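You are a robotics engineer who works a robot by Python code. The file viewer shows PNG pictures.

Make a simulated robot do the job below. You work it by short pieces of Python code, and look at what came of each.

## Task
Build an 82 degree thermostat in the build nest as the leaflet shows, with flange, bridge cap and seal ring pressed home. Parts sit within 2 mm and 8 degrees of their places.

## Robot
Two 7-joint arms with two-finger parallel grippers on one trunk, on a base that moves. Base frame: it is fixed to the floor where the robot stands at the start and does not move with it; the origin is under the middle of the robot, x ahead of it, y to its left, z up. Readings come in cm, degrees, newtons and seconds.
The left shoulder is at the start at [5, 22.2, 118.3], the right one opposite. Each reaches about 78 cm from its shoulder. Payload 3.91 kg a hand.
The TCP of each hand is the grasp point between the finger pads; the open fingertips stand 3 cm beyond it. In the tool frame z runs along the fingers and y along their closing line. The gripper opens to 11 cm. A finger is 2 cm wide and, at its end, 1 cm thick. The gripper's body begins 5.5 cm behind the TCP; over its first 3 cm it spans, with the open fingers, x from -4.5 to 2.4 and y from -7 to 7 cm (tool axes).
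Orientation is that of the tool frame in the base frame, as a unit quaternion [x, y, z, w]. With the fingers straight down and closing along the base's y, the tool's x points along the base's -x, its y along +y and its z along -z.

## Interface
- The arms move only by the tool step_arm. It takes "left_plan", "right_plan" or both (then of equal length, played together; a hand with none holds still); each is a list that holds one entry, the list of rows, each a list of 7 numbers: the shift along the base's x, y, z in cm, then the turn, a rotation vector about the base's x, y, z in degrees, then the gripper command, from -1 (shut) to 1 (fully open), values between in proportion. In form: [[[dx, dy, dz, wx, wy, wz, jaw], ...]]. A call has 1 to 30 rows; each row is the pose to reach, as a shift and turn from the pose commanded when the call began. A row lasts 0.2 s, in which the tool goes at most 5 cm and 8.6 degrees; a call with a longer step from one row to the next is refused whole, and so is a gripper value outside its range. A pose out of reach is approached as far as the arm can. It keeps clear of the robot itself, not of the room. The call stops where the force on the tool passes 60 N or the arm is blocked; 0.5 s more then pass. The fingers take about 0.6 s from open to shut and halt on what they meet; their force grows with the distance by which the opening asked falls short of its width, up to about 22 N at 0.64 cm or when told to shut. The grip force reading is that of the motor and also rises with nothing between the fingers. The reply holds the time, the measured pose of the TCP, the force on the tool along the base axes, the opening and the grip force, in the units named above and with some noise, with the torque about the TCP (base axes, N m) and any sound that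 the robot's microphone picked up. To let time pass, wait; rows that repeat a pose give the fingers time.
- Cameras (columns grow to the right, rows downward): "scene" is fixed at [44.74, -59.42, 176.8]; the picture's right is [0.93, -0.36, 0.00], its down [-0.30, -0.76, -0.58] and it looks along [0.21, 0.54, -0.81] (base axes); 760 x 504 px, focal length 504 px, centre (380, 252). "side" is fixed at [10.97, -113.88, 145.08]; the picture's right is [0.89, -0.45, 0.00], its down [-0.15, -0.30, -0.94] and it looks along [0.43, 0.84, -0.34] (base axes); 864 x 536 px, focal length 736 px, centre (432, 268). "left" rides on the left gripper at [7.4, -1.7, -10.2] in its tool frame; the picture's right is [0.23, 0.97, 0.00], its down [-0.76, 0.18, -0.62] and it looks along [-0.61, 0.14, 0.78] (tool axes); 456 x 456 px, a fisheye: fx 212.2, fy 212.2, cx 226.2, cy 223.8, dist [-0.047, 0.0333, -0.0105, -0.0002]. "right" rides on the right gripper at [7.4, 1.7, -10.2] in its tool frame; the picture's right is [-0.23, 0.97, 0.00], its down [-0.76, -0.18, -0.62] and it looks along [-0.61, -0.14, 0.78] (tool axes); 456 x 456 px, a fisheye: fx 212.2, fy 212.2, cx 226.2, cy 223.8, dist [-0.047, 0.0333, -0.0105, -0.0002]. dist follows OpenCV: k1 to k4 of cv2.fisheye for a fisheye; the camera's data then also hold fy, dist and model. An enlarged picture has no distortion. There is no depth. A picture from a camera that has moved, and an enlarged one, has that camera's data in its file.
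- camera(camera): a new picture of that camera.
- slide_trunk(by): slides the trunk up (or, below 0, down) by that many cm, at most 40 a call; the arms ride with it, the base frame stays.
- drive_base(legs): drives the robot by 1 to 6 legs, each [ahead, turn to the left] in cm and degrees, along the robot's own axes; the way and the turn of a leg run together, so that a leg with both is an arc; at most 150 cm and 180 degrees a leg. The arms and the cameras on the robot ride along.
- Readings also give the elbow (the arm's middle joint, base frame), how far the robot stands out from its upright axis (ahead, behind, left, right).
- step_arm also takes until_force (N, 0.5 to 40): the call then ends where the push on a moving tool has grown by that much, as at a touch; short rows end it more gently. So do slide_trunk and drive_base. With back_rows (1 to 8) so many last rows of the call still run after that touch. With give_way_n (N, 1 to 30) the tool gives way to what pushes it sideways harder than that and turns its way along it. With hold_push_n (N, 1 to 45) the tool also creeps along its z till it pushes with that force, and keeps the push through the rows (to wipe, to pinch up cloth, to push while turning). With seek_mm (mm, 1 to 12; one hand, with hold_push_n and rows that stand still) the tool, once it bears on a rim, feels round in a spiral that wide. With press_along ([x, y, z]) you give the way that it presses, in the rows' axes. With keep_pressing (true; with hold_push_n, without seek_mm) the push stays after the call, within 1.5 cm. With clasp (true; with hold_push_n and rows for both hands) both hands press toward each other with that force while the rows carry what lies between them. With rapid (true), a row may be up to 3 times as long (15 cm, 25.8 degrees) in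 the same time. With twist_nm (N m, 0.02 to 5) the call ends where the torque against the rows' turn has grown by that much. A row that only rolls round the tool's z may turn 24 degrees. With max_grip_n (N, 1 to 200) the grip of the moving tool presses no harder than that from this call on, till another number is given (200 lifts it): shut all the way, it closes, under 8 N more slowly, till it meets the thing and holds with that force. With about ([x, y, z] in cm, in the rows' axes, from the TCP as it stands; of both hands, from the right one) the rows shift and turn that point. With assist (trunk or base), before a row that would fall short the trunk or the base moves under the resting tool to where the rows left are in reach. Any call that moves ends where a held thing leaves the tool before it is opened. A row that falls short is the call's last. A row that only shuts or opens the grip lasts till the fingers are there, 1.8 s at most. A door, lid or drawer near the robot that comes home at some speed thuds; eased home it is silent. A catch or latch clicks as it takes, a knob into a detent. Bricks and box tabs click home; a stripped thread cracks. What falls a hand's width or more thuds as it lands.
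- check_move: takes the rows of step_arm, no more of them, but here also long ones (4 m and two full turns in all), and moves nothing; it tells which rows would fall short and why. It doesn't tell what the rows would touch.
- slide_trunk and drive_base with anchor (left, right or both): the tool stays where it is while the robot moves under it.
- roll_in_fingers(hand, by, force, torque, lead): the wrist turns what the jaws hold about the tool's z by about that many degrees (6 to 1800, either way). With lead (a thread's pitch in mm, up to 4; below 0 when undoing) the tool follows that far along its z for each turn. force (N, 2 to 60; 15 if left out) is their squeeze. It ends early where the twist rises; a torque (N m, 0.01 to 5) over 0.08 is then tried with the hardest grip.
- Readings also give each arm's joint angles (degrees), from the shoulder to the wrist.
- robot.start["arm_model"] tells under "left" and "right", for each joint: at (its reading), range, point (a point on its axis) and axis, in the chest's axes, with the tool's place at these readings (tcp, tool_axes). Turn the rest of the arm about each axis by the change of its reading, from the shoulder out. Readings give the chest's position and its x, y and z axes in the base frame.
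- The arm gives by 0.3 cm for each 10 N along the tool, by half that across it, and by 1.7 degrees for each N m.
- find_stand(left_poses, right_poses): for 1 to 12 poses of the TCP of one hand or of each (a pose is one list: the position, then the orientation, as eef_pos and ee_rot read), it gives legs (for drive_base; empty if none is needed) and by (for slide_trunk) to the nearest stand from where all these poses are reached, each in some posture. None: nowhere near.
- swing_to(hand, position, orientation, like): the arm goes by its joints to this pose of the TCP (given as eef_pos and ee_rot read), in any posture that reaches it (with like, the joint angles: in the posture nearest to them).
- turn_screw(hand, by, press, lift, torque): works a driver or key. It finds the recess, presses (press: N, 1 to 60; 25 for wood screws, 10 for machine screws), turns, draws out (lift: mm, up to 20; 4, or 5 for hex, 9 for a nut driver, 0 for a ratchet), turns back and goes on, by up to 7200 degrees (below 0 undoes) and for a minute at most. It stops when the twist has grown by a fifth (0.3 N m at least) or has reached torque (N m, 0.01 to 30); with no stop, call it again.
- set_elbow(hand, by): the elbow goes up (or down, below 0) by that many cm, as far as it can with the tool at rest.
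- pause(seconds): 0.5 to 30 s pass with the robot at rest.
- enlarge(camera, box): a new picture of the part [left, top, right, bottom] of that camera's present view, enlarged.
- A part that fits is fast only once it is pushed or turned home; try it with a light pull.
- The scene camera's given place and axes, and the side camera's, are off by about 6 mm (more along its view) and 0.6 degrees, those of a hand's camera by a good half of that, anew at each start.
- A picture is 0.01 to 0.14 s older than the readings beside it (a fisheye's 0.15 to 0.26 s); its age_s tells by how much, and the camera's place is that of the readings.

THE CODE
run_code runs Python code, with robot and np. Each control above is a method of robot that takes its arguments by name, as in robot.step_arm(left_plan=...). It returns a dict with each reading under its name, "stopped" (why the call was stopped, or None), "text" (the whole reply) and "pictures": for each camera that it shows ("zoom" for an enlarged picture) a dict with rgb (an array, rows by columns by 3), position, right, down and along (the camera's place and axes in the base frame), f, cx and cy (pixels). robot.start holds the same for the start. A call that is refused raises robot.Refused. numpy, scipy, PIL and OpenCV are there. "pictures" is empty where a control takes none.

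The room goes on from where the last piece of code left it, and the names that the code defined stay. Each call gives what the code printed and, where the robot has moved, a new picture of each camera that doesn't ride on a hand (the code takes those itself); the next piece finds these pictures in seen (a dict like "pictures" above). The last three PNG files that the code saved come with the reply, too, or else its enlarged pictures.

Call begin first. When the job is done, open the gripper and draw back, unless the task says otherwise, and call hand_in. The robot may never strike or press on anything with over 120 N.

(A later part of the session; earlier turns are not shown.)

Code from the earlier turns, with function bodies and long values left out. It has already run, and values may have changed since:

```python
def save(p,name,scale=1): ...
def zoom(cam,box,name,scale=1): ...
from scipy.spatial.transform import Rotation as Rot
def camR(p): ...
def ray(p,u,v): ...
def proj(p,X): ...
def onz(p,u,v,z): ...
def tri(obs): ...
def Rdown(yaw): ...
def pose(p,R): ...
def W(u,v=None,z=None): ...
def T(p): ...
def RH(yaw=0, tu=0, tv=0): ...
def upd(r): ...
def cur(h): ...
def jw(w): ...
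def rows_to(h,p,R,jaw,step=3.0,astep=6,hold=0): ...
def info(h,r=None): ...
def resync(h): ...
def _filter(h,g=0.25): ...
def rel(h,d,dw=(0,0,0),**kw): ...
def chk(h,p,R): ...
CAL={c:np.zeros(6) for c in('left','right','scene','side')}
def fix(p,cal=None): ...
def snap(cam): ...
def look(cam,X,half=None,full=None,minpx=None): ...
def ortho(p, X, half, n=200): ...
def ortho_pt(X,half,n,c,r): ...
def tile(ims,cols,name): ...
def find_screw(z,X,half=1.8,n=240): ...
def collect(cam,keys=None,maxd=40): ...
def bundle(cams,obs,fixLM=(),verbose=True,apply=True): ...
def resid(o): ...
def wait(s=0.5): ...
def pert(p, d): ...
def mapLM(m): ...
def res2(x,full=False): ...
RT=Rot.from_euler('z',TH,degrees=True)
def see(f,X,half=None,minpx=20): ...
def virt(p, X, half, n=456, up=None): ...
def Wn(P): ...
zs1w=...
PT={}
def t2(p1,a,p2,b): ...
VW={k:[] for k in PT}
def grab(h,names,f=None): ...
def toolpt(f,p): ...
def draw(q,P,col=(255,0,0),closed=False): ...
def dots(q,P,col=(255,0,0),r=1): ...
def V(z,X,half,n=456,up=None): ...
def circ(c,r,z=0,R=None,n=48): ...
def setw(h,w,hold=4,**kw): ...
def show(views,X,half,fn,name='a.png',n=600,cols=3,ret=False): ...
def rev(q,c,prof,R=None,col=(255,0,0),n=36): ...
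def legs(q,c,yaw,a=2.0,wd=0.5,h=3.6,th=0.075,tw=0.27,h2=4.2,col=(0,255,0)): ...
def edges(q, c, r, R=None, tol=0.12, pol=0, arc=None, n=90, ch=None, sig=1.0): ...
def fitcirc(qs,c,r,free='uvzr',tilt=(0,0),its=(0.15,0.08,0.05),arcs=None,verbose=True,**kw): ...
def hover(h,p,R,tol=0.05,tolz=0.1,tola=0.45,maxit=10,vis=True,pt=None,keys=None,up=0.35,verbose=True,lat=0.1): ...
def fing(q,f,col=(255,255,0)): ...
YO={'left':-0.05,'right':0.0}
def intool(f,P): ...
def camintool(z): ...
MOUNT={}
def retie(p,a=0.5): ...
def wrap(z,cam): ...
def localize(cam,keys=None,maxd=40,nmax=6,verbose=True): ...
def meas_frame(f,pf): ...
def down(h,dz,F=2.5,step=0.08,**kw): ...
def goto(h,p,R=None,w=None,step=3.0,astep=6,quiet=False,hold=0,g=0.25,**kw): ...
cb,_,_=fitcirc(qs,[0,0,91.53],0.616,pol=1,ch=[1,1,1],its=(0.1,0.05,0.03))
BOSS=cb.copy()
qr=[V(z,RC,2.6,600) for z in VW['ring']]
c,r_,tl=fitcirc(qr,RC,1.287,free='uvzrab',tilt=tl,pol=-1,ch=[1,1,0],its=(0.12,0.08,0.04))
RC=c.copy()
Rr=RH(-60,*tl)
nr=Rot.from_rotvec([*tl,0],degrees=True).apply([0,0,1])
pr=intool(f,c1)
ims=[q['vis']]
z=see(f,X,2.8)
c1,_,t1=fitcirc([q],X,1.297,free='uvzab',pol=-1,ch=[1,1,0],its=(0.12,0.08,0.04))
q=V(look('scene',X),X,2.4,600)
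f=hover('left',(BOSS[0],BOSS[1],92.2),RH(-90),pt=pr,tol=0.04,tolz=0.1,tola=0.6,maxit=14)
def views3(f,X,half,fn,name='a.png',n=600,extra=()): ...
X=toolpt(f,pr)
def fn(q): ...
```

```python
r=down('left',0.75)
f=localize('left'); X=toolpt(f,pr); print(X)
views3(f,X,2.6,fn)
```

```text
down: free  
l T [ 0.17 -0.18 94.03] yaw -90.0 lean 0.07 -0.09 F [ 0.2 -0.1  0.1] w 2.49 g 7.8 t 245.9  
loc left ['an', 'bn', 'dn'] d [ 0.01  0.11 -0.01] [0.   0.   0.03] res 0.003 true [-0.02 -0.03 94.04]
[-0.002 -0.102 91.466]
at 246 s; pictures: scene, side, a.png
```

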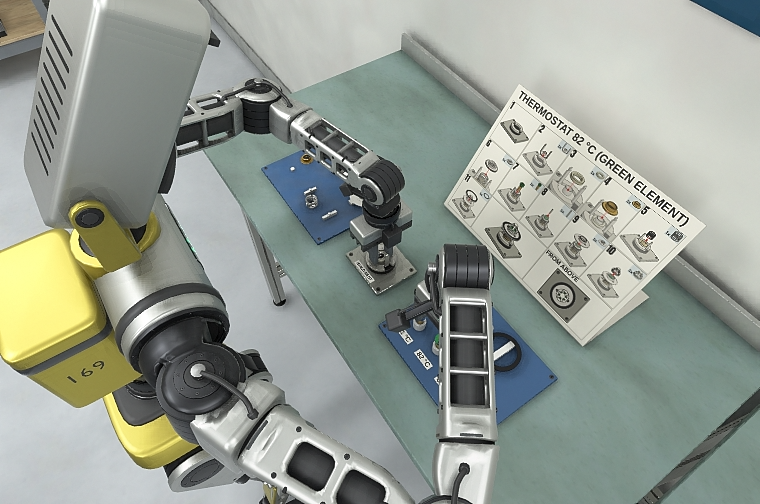

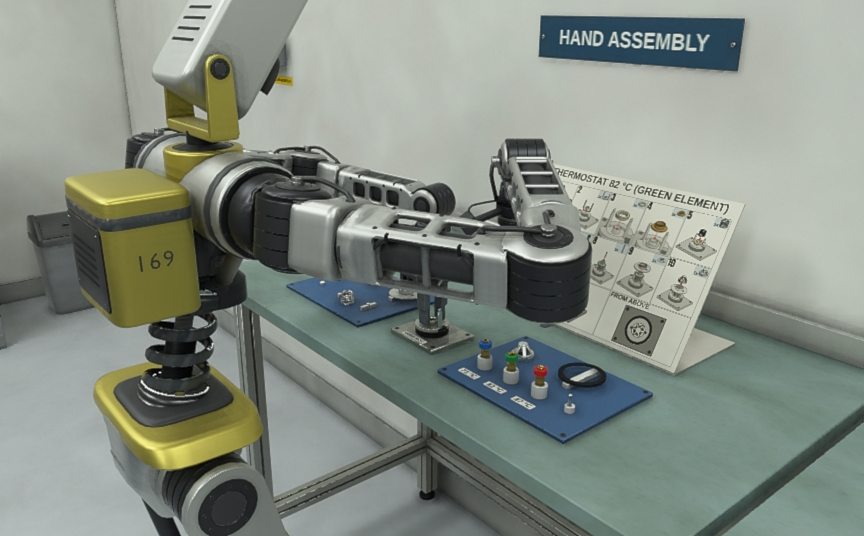

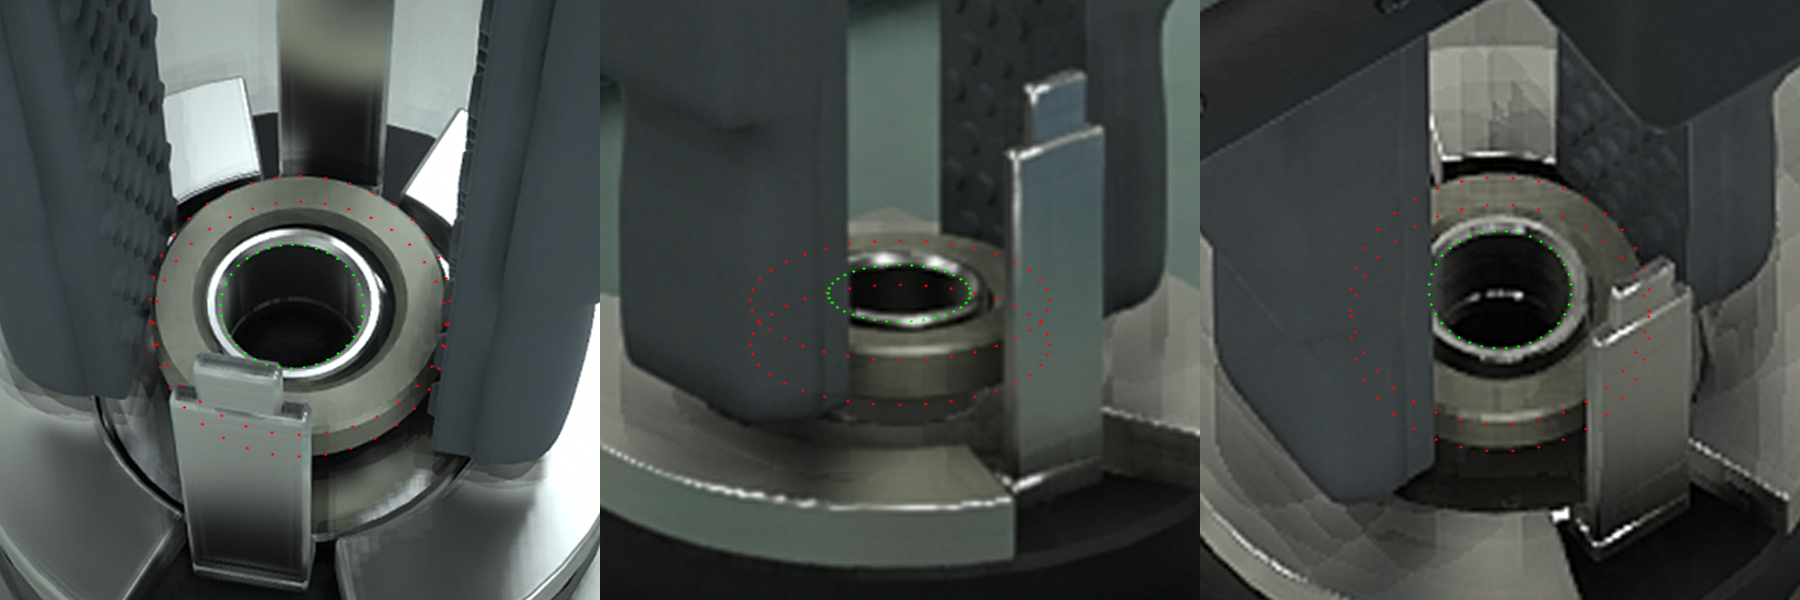

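```python
r=down('left',0.15)
setw('left',3.3,hold=5)
rel('left',(0,0,4.5),step=0.7)
f=localize('left'); X=np.array([BOSS[0],BOSS[1],91.2])
def fn(q): rev(q,(BOSS[0],BOSS[1],90.95),[(1.297,0)]); rev(q,BOSS,[(0.617,0)],col=(0,255,0))
views3(f,X,2.6,fn)
qb=[V(z,PT['brass'],2.0,600) for z in VW['brass']]
c1,r1,_=fitcirc(qb,[2.0,34.75,89.0],1.5,pol=-1,ch=[1,0.5,-1],its=(0.2,0.1,0.04))
c2,r2,_=fitcirc(qb,[2.0,34.75,89.75],0.83,pol=1,ch=[1,1,0],its=(0.12,0.06,0.04))
q=V(zs1w,PT['brass'],2.0,600); rev(q,c1,[(r1,0)]); rev(q,c2,[(r2,0),(0.98,0)])
tile([x['vis'] for x in qb+[q]],3,'b.png')
```

```text
down: free  
l T [ 0.16  0.02 93.93] yaw -90.0 lean 0.09 0.07 F [-0.4  0.4 -0. ] w 2.49 g 8.1 t 247.7  
l T [ 0.16  0.02 93.93] yaw -90.0 lean 0.09 0.07 F [-0.2  0.1  0.1] w 3.29 g 0.0 t 249.1  
l T [ 0.09  0.07 98.31] yaw -90.0 lean 0.07 -0.09 F [-0.3 -0.4 -0.7] w 3.29 g 0.1 t 250.9  
loc left ['an', 'bn', 'a2'] d [ 0.04 -0.01  0.02] [-0.01  0.    0.01] res 0.007 true [ 0.03  0.05 98.36]
circle [ 1.96  34.705 89.029] r 1.532 tilt 0.0 0.0 n 168 med 0.006
circle [ 1.962 34.731 89.711] r 0.856 tilt 0.0 0.0 n 173 med 0.006
at 251 s; pictures: scene, side, a.png, b.png
```

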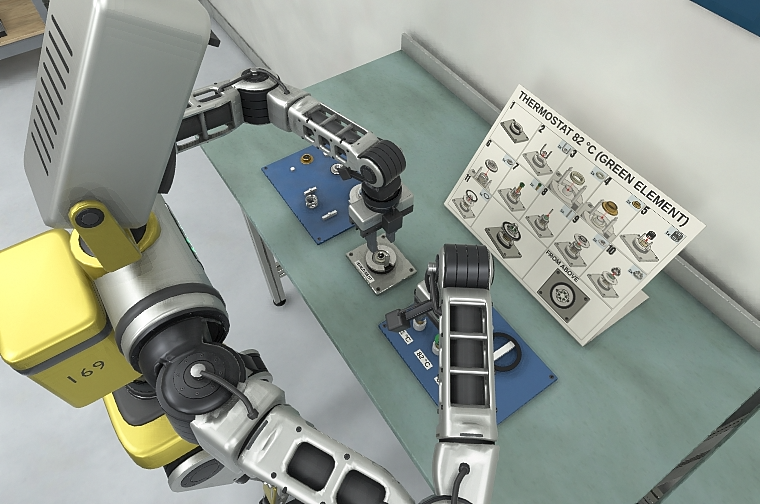

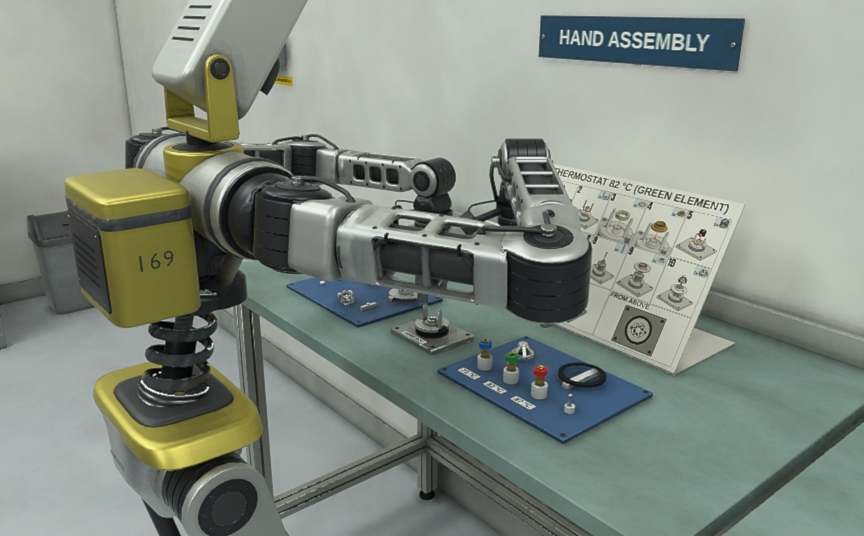

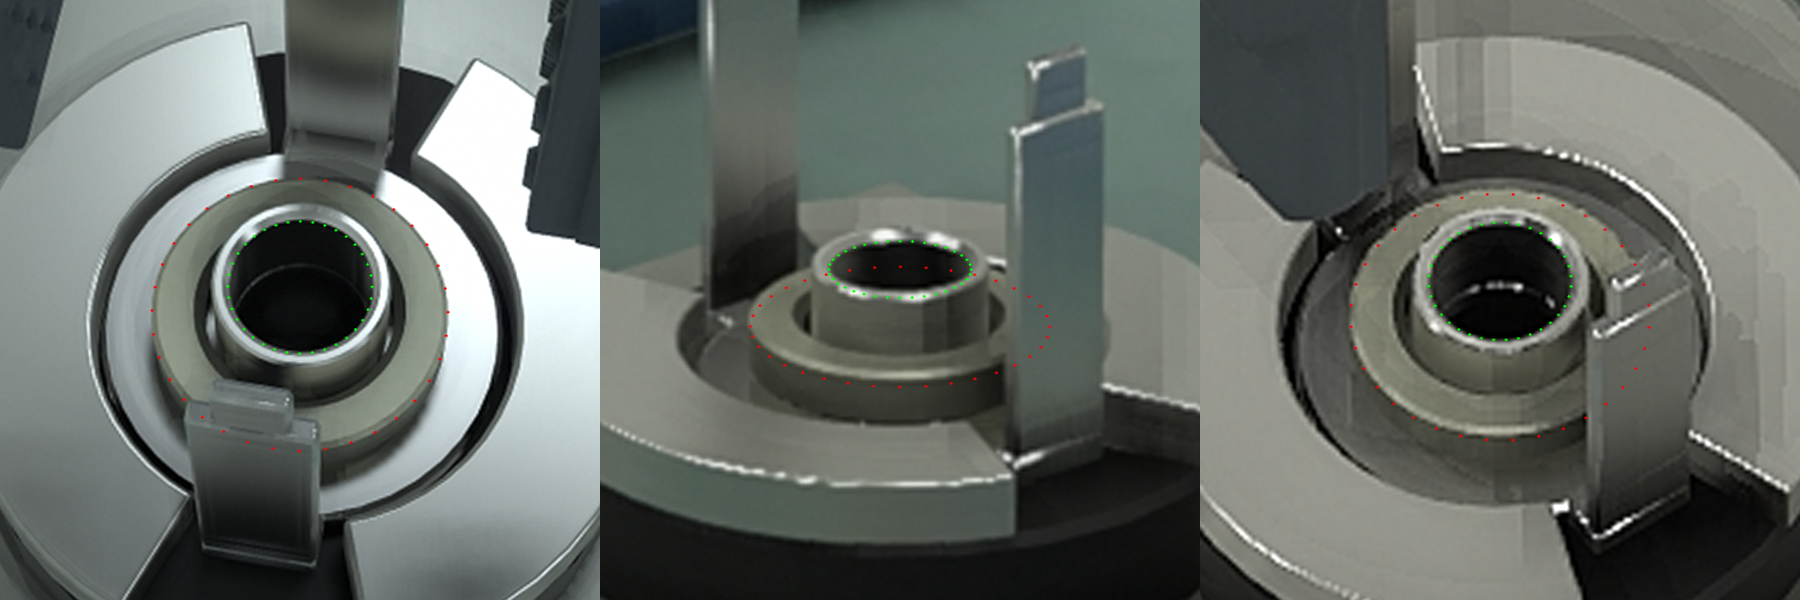

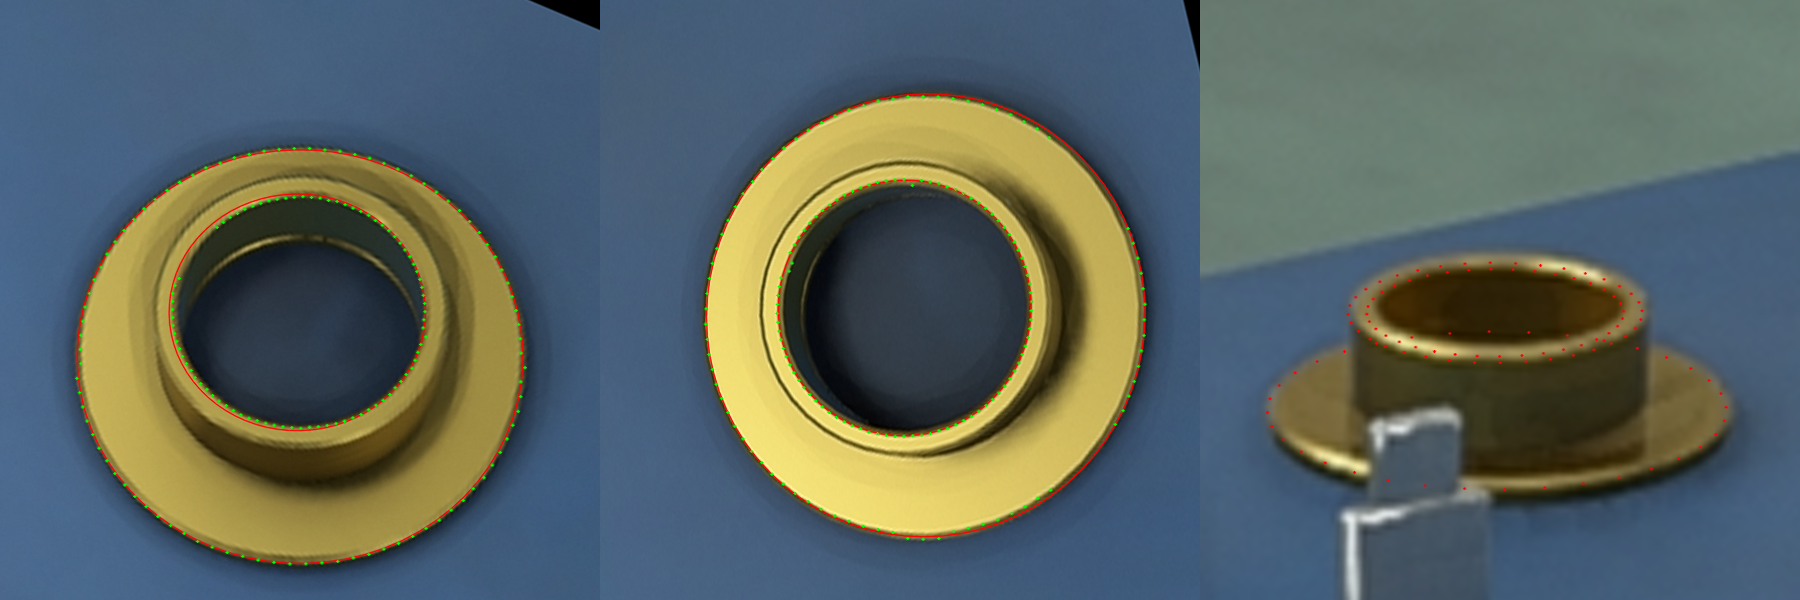

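```python
BC=np.array([1.96,34.71,89.03])
rel('left',(0,0,2.5))
goto('left',(BC[0],BC[1],99),RH(-90),w=3.0)
goto('left',(BC[0],BC[1],93.6),RH(-90),step=1.2)
f=localize('left'); z=see(f,BC,2.6); q=V(z,BC,2.4,600)
c1,r1,_=fitcirc([q],BC,1.535,free='uvr',pol=-1,ch=[1,0.5,-1],its=(0.15,0.08,0.04)); ims=[q['vis']]
assert np.linalg.norm(c1-BC)<0.15
BC=c1
goto('left',(BC[0],BC[1],92.4),RH(-90),step=0.3,until_force=3)
f=hover('left',BC,RH(-90),pt=(0,YO['left'],3.1),tol=0.07,tolz=0.06,tola=0.5,maxit=12)
setw('left',2.5); setw('left',0,hold=6,max_grip_n=10)
f=localize('left'); z=see(f,BC,2.6); q=V(z,BC,2.4,600)
c1,r1,_=fitcirc([q],BC,1.535,free='uv',pol=-1,ch=[1,0.5,-1],its=(0.15,0.08,0.04),arcs=[[(50,120),(220,320)]]); 
c2,r2,_=fitcirc([q],BC+[0,0,0.7],0.85,free='uv',pol=1,ch=[1,1,0],its=(0.1,0.05)); 
ims.append(q['vis']); pb=intool(f,c1); print(pb,intool(f,c2)); tile(ims,2,'a.png')
```

```text
l T [  0.23   0.13 100.97] yaw -90.0 lean 0.09 0.07 F [-0.4  0.1 -0.4] w 3.29 g 0.1 t 252.0  
l T [ 2.   34.7  99.12] yaw -90.1 lean 0.02 0.16 F [0.7 1.6 1. ] w 2.97 g 0.1 t 254.8  
l T [ 2.03 34.75 93.52] yaw -89.9 lean 0.09 0.07 F [ 0.2 -0.3  0.1] w 2.97 g 0.0 t 256.3  
loc left ['a1', 'b1'] d [-0.01  0.08 -0.03] [0.   0.   0.02] res 0.001 true [ 1.96 34.76 93.61]
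circle [ 1.969 34.73  89.03 ] r 1.538 tilt 0.0 0.0 n 90 med 0.004
l T [ 1.96 34.81 92.44] yaw -89.9 lean 0.00 0.00 F [-0.5  0.3  0.1] w 2.97 g 0.0 t 258.1  
hover left tries 2 err [-0.054  0.025  0.001] rot [-0.04  0.09  0.  ] d [-0.06  0.01 -0.05]
l T [ 1.97 34.78 92.17] yaw -89.9 lean 0.00 0.00 F [-0.   0.4  0.1] w 2.97 g 0.1 t 260.9  
l T [ 1.97 34.78 92.18] yaw -89.9 lean 0.00 0.00 F [-0.  -0.1  0.2] w 2.5 g 0.1 t 262.1  
l T [ 1.97 34.77 92.18] yaw -89.9 lean -0.07 0.09 F [-0.4  0.4  1.6] w 1.91 g 8.3 t 263.9  
loc left ['a1', 'b1'] d [-0.07  0.01 -0.06] [-0.    0.    0.06] res 0.002 true [ 1.89 34.76 92.14]
circle [ 1.917 34.715 89.03 ] r 1.535 tilt 0.0 0.0 n 40 med 0.007
circle [ 1.914 34.695 89.73 ] r 0.850 tilt 0.0 0.0 n 90 med 0.011
[-0.038  0.027  3.108] [-0.059  0.024  2.408]
at 264 s; pictures: scene, side, a.png
```

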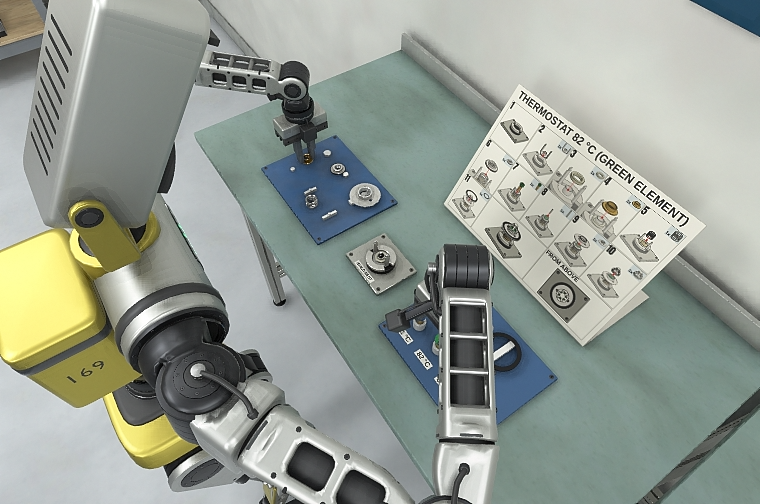

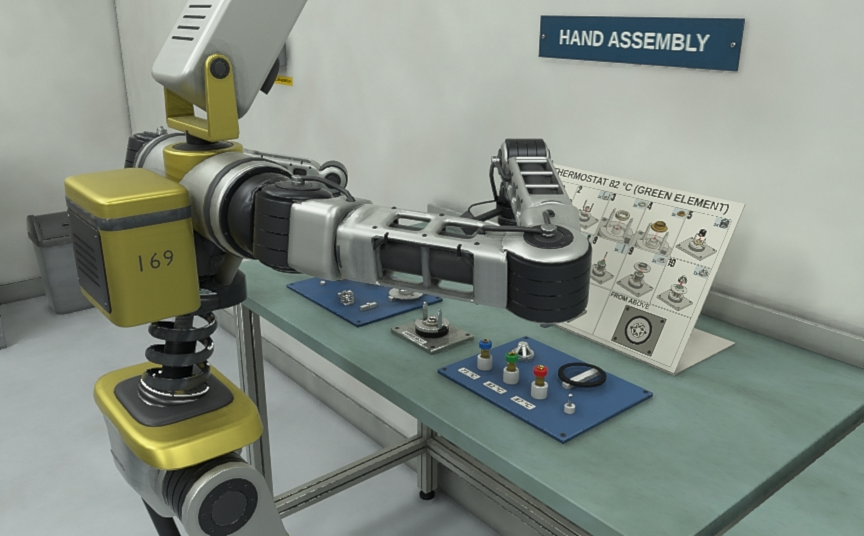

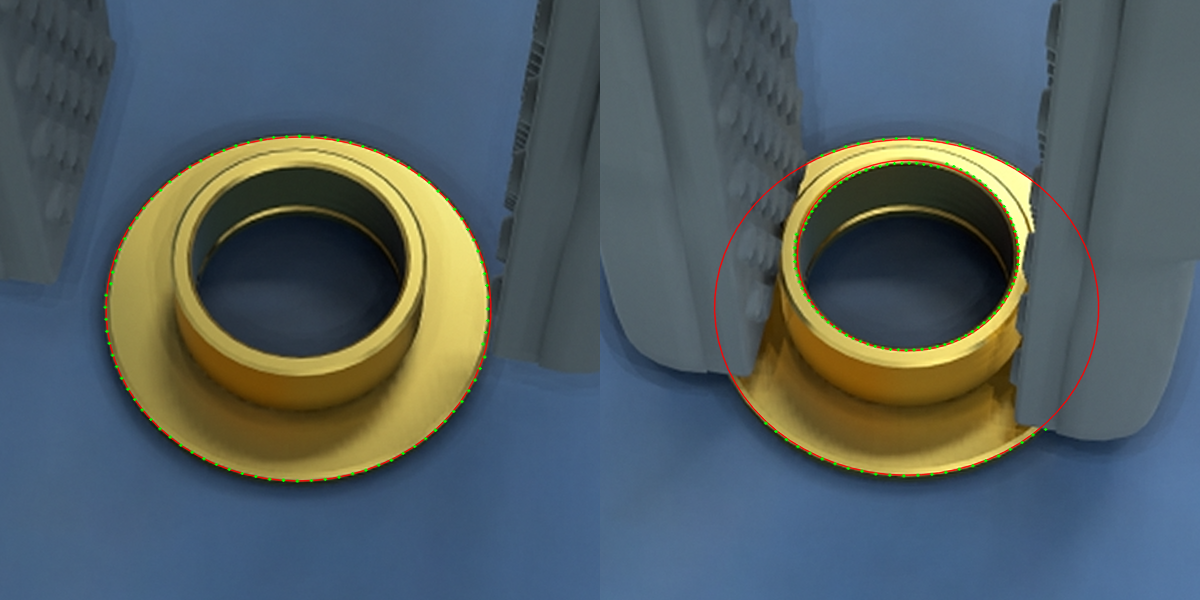

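```python
rel('left',(0,0,1.5),step=0.4); goto('left',(2,34.7,100),RH(-90),step=1.5)
goto('left',(BOSS[0],BOSS[1],99.5),RH(-90),step=2.5)
f=localize('left'); X=toolpt(f,pb); z=see(f,X,2.6); q=V(z,X,2.4,600)
c1,r1,_=fitcirc([q],X,1.535,free='uv',pol=-1,ch=[1,0.5,-1.5],its=(0.1,0.06,0.04),arcs=[[(50,120),(220,320)]]); print(intool(f,c1),pb)
assert np.linalg.norm(intool(f,c1)-pb)<0.08
goto('left',(BOSS[0],BOSS[1],95.6),RH(-90),step=0.6,until_force=3)
f=hover('left',(BOSS[0],BOSS[1],91.9),RH(-90),pt=pb,tol=0.035,tolz=0.08,tola=0.6,maxit=16)
X=toolpt(f,pb)
def fn(q): rev(q,X,[(1.535,0),(0.85,0.7)]); rev(q,BOSS,[(0.617,0)],col=(0,255,0))
views3(f,X,2.6,fn)
```

```text
l T [ 2.13 34.79 93.59] yaw -89.9 lean 0.00 0.00 F [-0.6 -0.5  0.9] w 1.91 g 8.9 t 265.6  
l T [ 1.94 34.66 99.86] yaw -89.9 lean 0.00 0.00 F [ 0.5 -0.3 -0.3] w 1.91 g 8.0 t 267.1  
l T [-0.22  0.06 99.46] yaw -90.1 lean 0.00 0.00 F [-0.4  0.3  0.7] w 1.91 g 8.8 t 270.4  
loc left ['an', 'bn', 'dn', 'a2'] d [ 0.09 -0.01 -0.05] [ 0.01 -0.    0.  ] res 0.005 true [-0.22 -0.1  99.39]
circle [-0.206 -0.09  96.282] r 1.535 tilt 0.0 0.0 n 23 med 0.002
[0.016 0.015 3.108] [-0.038  0.027  3.108]
l T [ 0.14  0.01 95.45] yaw -90.1 lean 0.09 0.07 F [-0.7 -0.6  0.9] w 1.91 g 8.8 t 272.8  
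hover left tries 3 err [0.012 0.007 0.044] rot [-0.01 -0.01  0.03] d [-0.05 -0.03  0.03]
l T [ 0.26  0.09 94.99] yaw -90.1 lean 0.09 0.07 F [-0.4 -0.3 -0. ] w 1.91 g 8.3 t 277.7
at 278 s; pictures: scene, side, a.png
```

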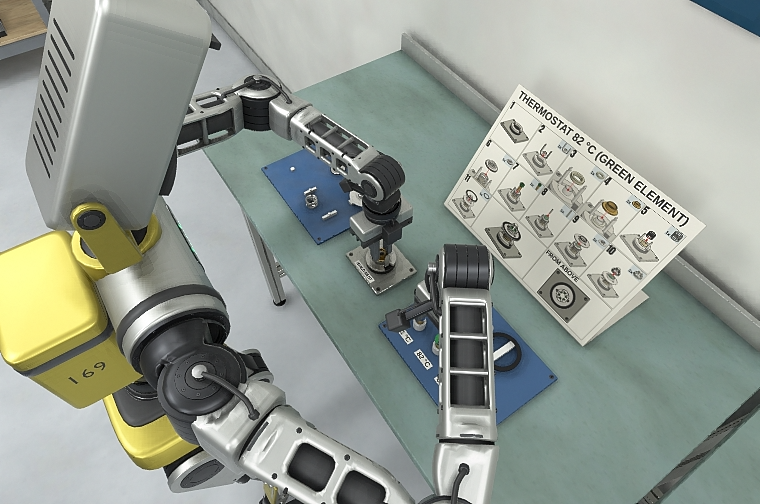

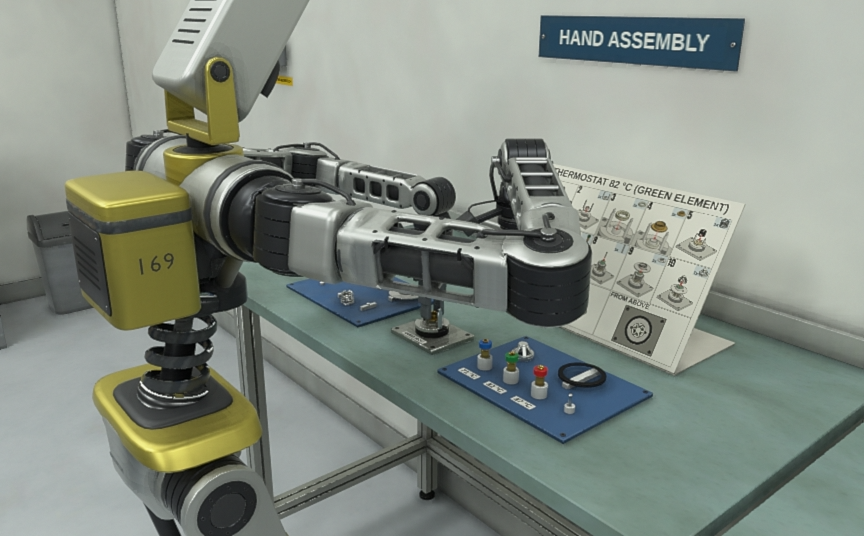

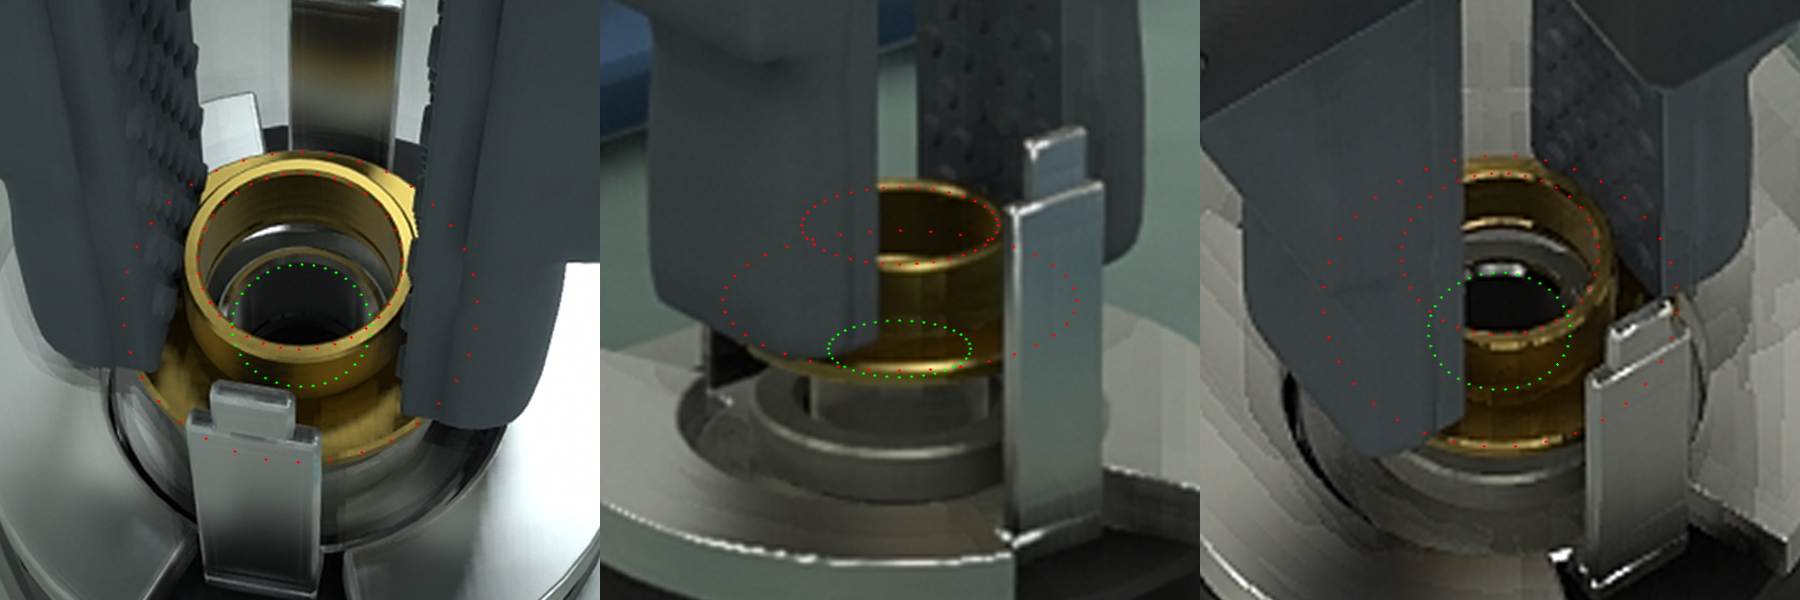

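```python
r=down('left',0.9)
f=localize('left'); X=toolpt(f,pb); print(X)
views3(f,X,2.6,fn)
```

```text
down: stopped  
l T [ 0.16 -0.   94.41] yaw -90.1 lean 0.09 0.07 F [-0.   0.5  0.1] w 1.91 g 8.5 t 281.2  
loc left ['an', 'bn', 'dn'] d [ 0.01 -0.02 -0.02] [-0.    0.    0.03] res 0.003 true [ 0.05 -0.02 94.33]
[ 0.079 -0.061 91.225]
at 282 s; pictures: scene, side, a.png
```

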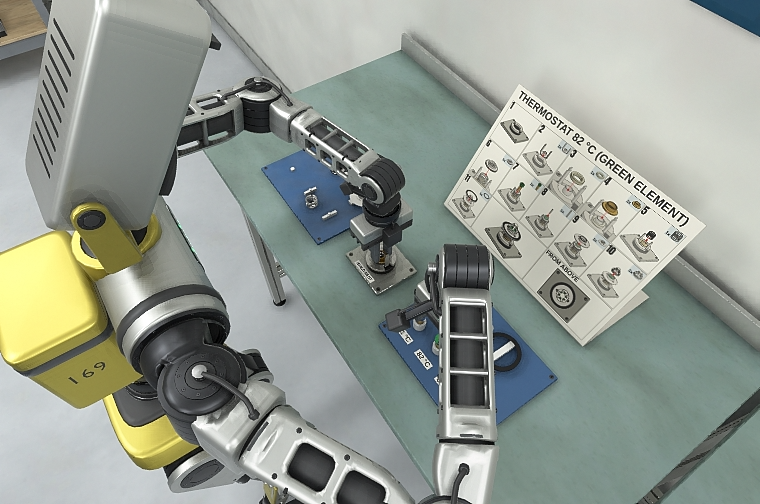

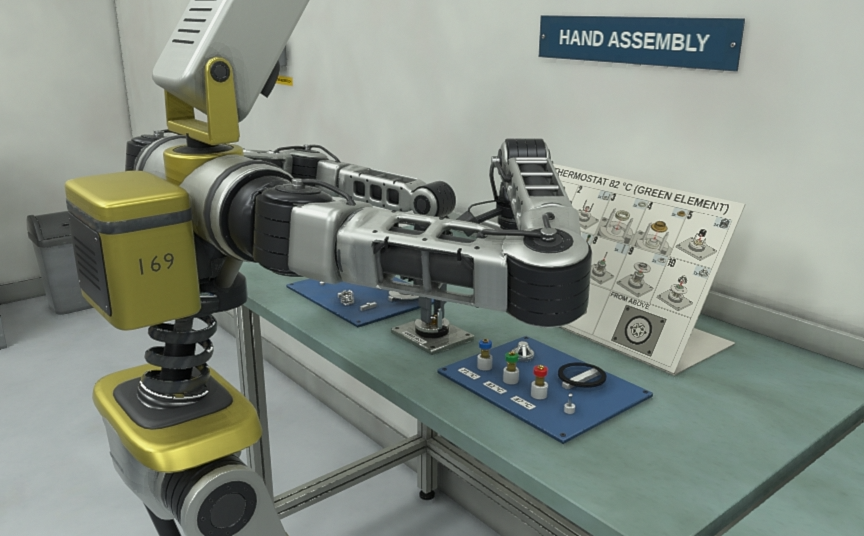

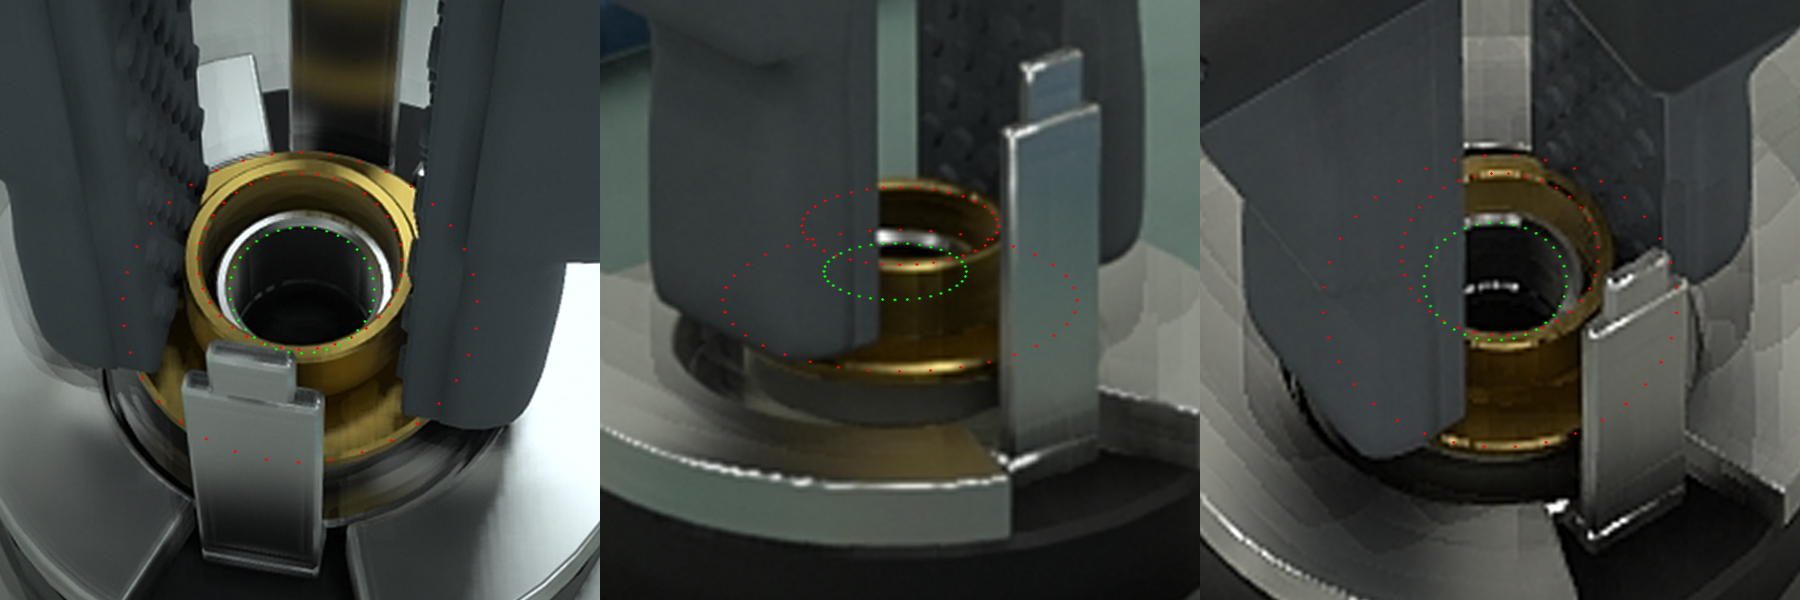

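```python
setw('left',2.9,hold=5)
rel('left',(0,0,4.5),step=0.7)
f=localize('left'); za=see(f,(0,0,91.6),2.8)
goto('left',(0,0,100),RH(-50)); f=localize('left'); zb=see(f,(0,0,91.6),2.8)
qs=[V(z,(0,0,91.6),2.4,600) for z in(za,zb)]
c1,r1,_=fitcirc(qs,(BOSS[0],BOSS[1],91.17),1.535,free='uvz',pol=-1,ch=[1,0.5,-1.5],its=(0.1,0.06,0.04))
c2,r2,_=fitcirc(qs,BOSS,0.617,free='uv',pol=1,ch=[1,1,1],its=(0.08,0.04),arcs=[[(10,170)]]*2)
SEAT=c1.copy()
q=V(look('side',(0,0,91.6)),(0,0,91.6),2.4,600); rev(q,c1,[(1.535,0),(1.0,0.7)])
ims=[x['vis'] for x in qs+[q]]
SC=np.array([-3.9,21.8,88.88])
def fn(q): rev(q,SC,[(1.28,0.1),(1.28,2.0),(1.04,2.0)])
ims+=show(VW['spring']+[zs1w],SC+[0,0,1],2.2,fn,ret=True)
tile(ims,3,'a.png')
```

```text
l T [ 0.05 -0.08 94.31] yaw -89.9 lean -0.11 -0.23 F [ 0.2 -0.1  0.1] w 2.91 g 0.0 t 283.1  
l T [ 0.26 -0.1  98.79] yaw -89.9 lean -0.18 -0.14 F [-0.3 -0.2 -0.3] w 2.91 g 0.0 t 284.9  
loc left ['an', 'bn', 'a2'] d [-0.07  0.08  0.  ] [-0.    0.    0.04] res 0.005 true [ 0.02 -0.08 98.82]
l T [-0.05  0.07 99.83] yaw -50.3 lean -0.12 -0.20 F [ 0.4  0.2 -0.2] w 2.91 g 0.0 t 287.3  
loc left ['an', 'bn', 'dn', 'cn', 'a2', 'c1'] d [ 0.05 -0.03 -0.01] [ 0.02 -0.01  0.  ] res 0.006 true [-0.03 -0.01 99.88]
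circle [ 0.078 -0.045 91.232] r 1.535 tilt 0.0 0.0 n 161 med 0.009
circle [ 0.039 -0.031 91.489] r 0.617 tilt 0.0 0.0 n 80 med 0.004
at 288 s; pictures: scene, side, a.png
```

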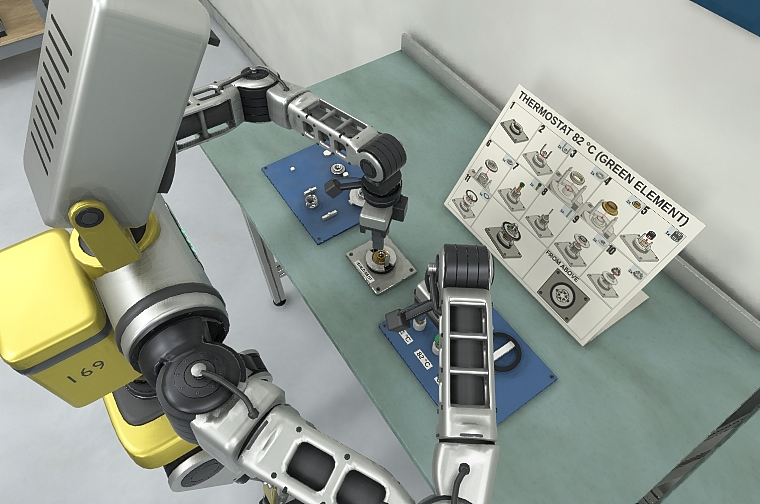

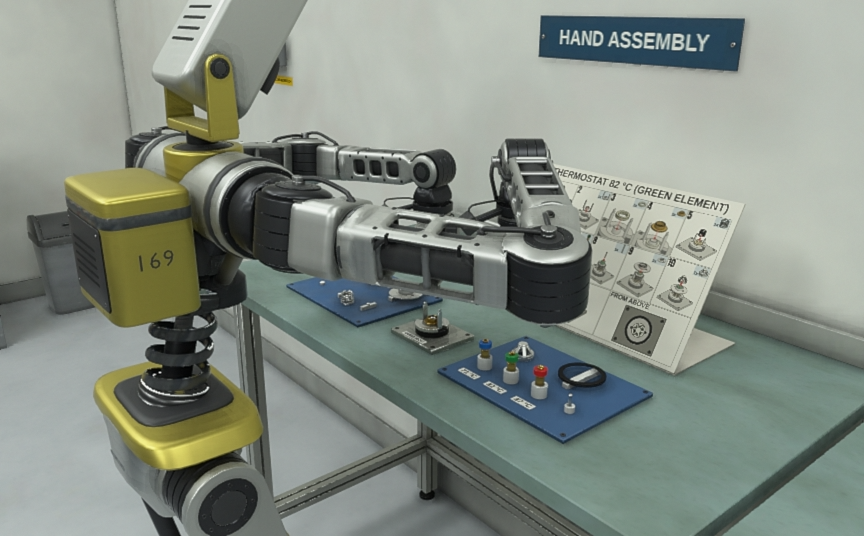

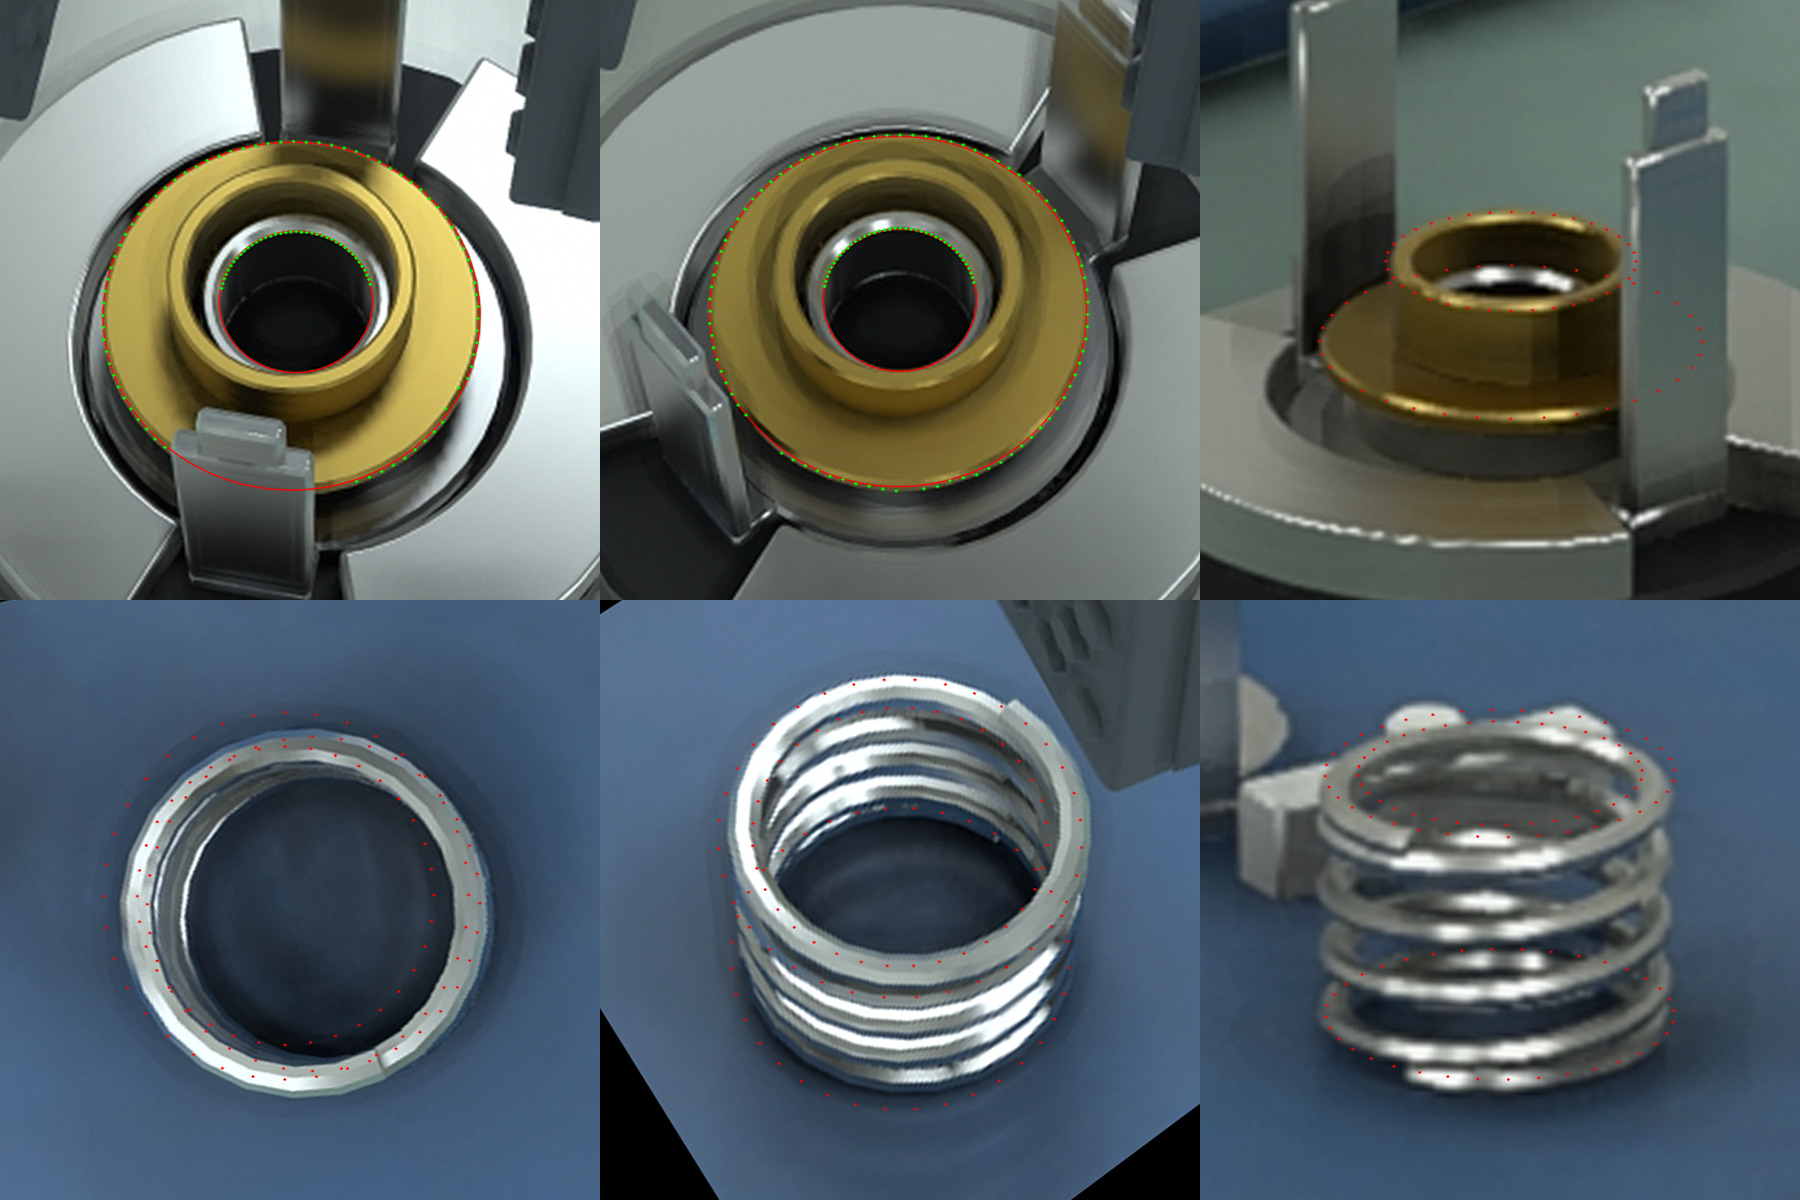

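```python
goto('left',(0,8,101),RH(-90),w=3.8)
SC=np.array([-3.99,21.68,88.88])
camt=MOUNT['left'][0]+MOUNT['left'][1].apply(CAL['left'][:3]); print(camt)
off=RT.inv().apply(RH(-90).apply(camt)); print(off)
goto('left',(SC[0]-off[0],SC[1]-off[1],97.5),RH(-90))
f=localize('left'); z=see(f,SC+[0,0,1],2.4); VW['spring'].append(z)
q=V(z,SC+[0,0,1],2.0,700,up=[1,0,0])
c1,r1,_=fitcirc([q],SC+[0,0,0.12],1.07,free='uvr',pol=1,ch=[1,1,1],its=(0.15,0.08,0.05))
c2,r2,_=fitcirc([q],SC+[0,0,1.85],1.3,free='uvr',pol=-1,ch=[1,0.5,0],its=(0.15,0.08,0.05))
def fn(q): rev(q,(c2[0],c2[1],88.88),[(1.28,0.11),(1.28,1.89)])
tile([q['vis']]+show([VW['spring'][1],zs1w],SC+[0,0,1],2.0,fn,n=700,ret=True),3,'a.png')
```

```text
l T [  0.01   8.02 100.88] yaw -90.2 lean 0.00 0.00 F [ 0.7 -0.1 -0.6] w 3.8 g 0.1 t 289.6  
[  7.563  -1.382 -10.742]
[-1.382  7.563 10.742]
l T [-2.6  14.06 97.44] yaw -90.1 lean -0.16 0.02 F [-0.4 -0.2  0.2] w 3.8 g 0.0 t 290.7  
loc left ['d1', 'an', 'c1'] d [-0.01  0.08  0.08] [ 0.   -0.   -0.01] res 0.005 true [-2.74 14.13 97.5 ]
circle [-4.016 21.693 89.   ] r 1.176 tilt 0.0 0.0 n 84 med 0.003
circle [-4.022 21.66  90.73 ] r 1.264 tilt 0.0 0.0 n 88 med 0.006
at 291 s; pictures: scene, side
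```

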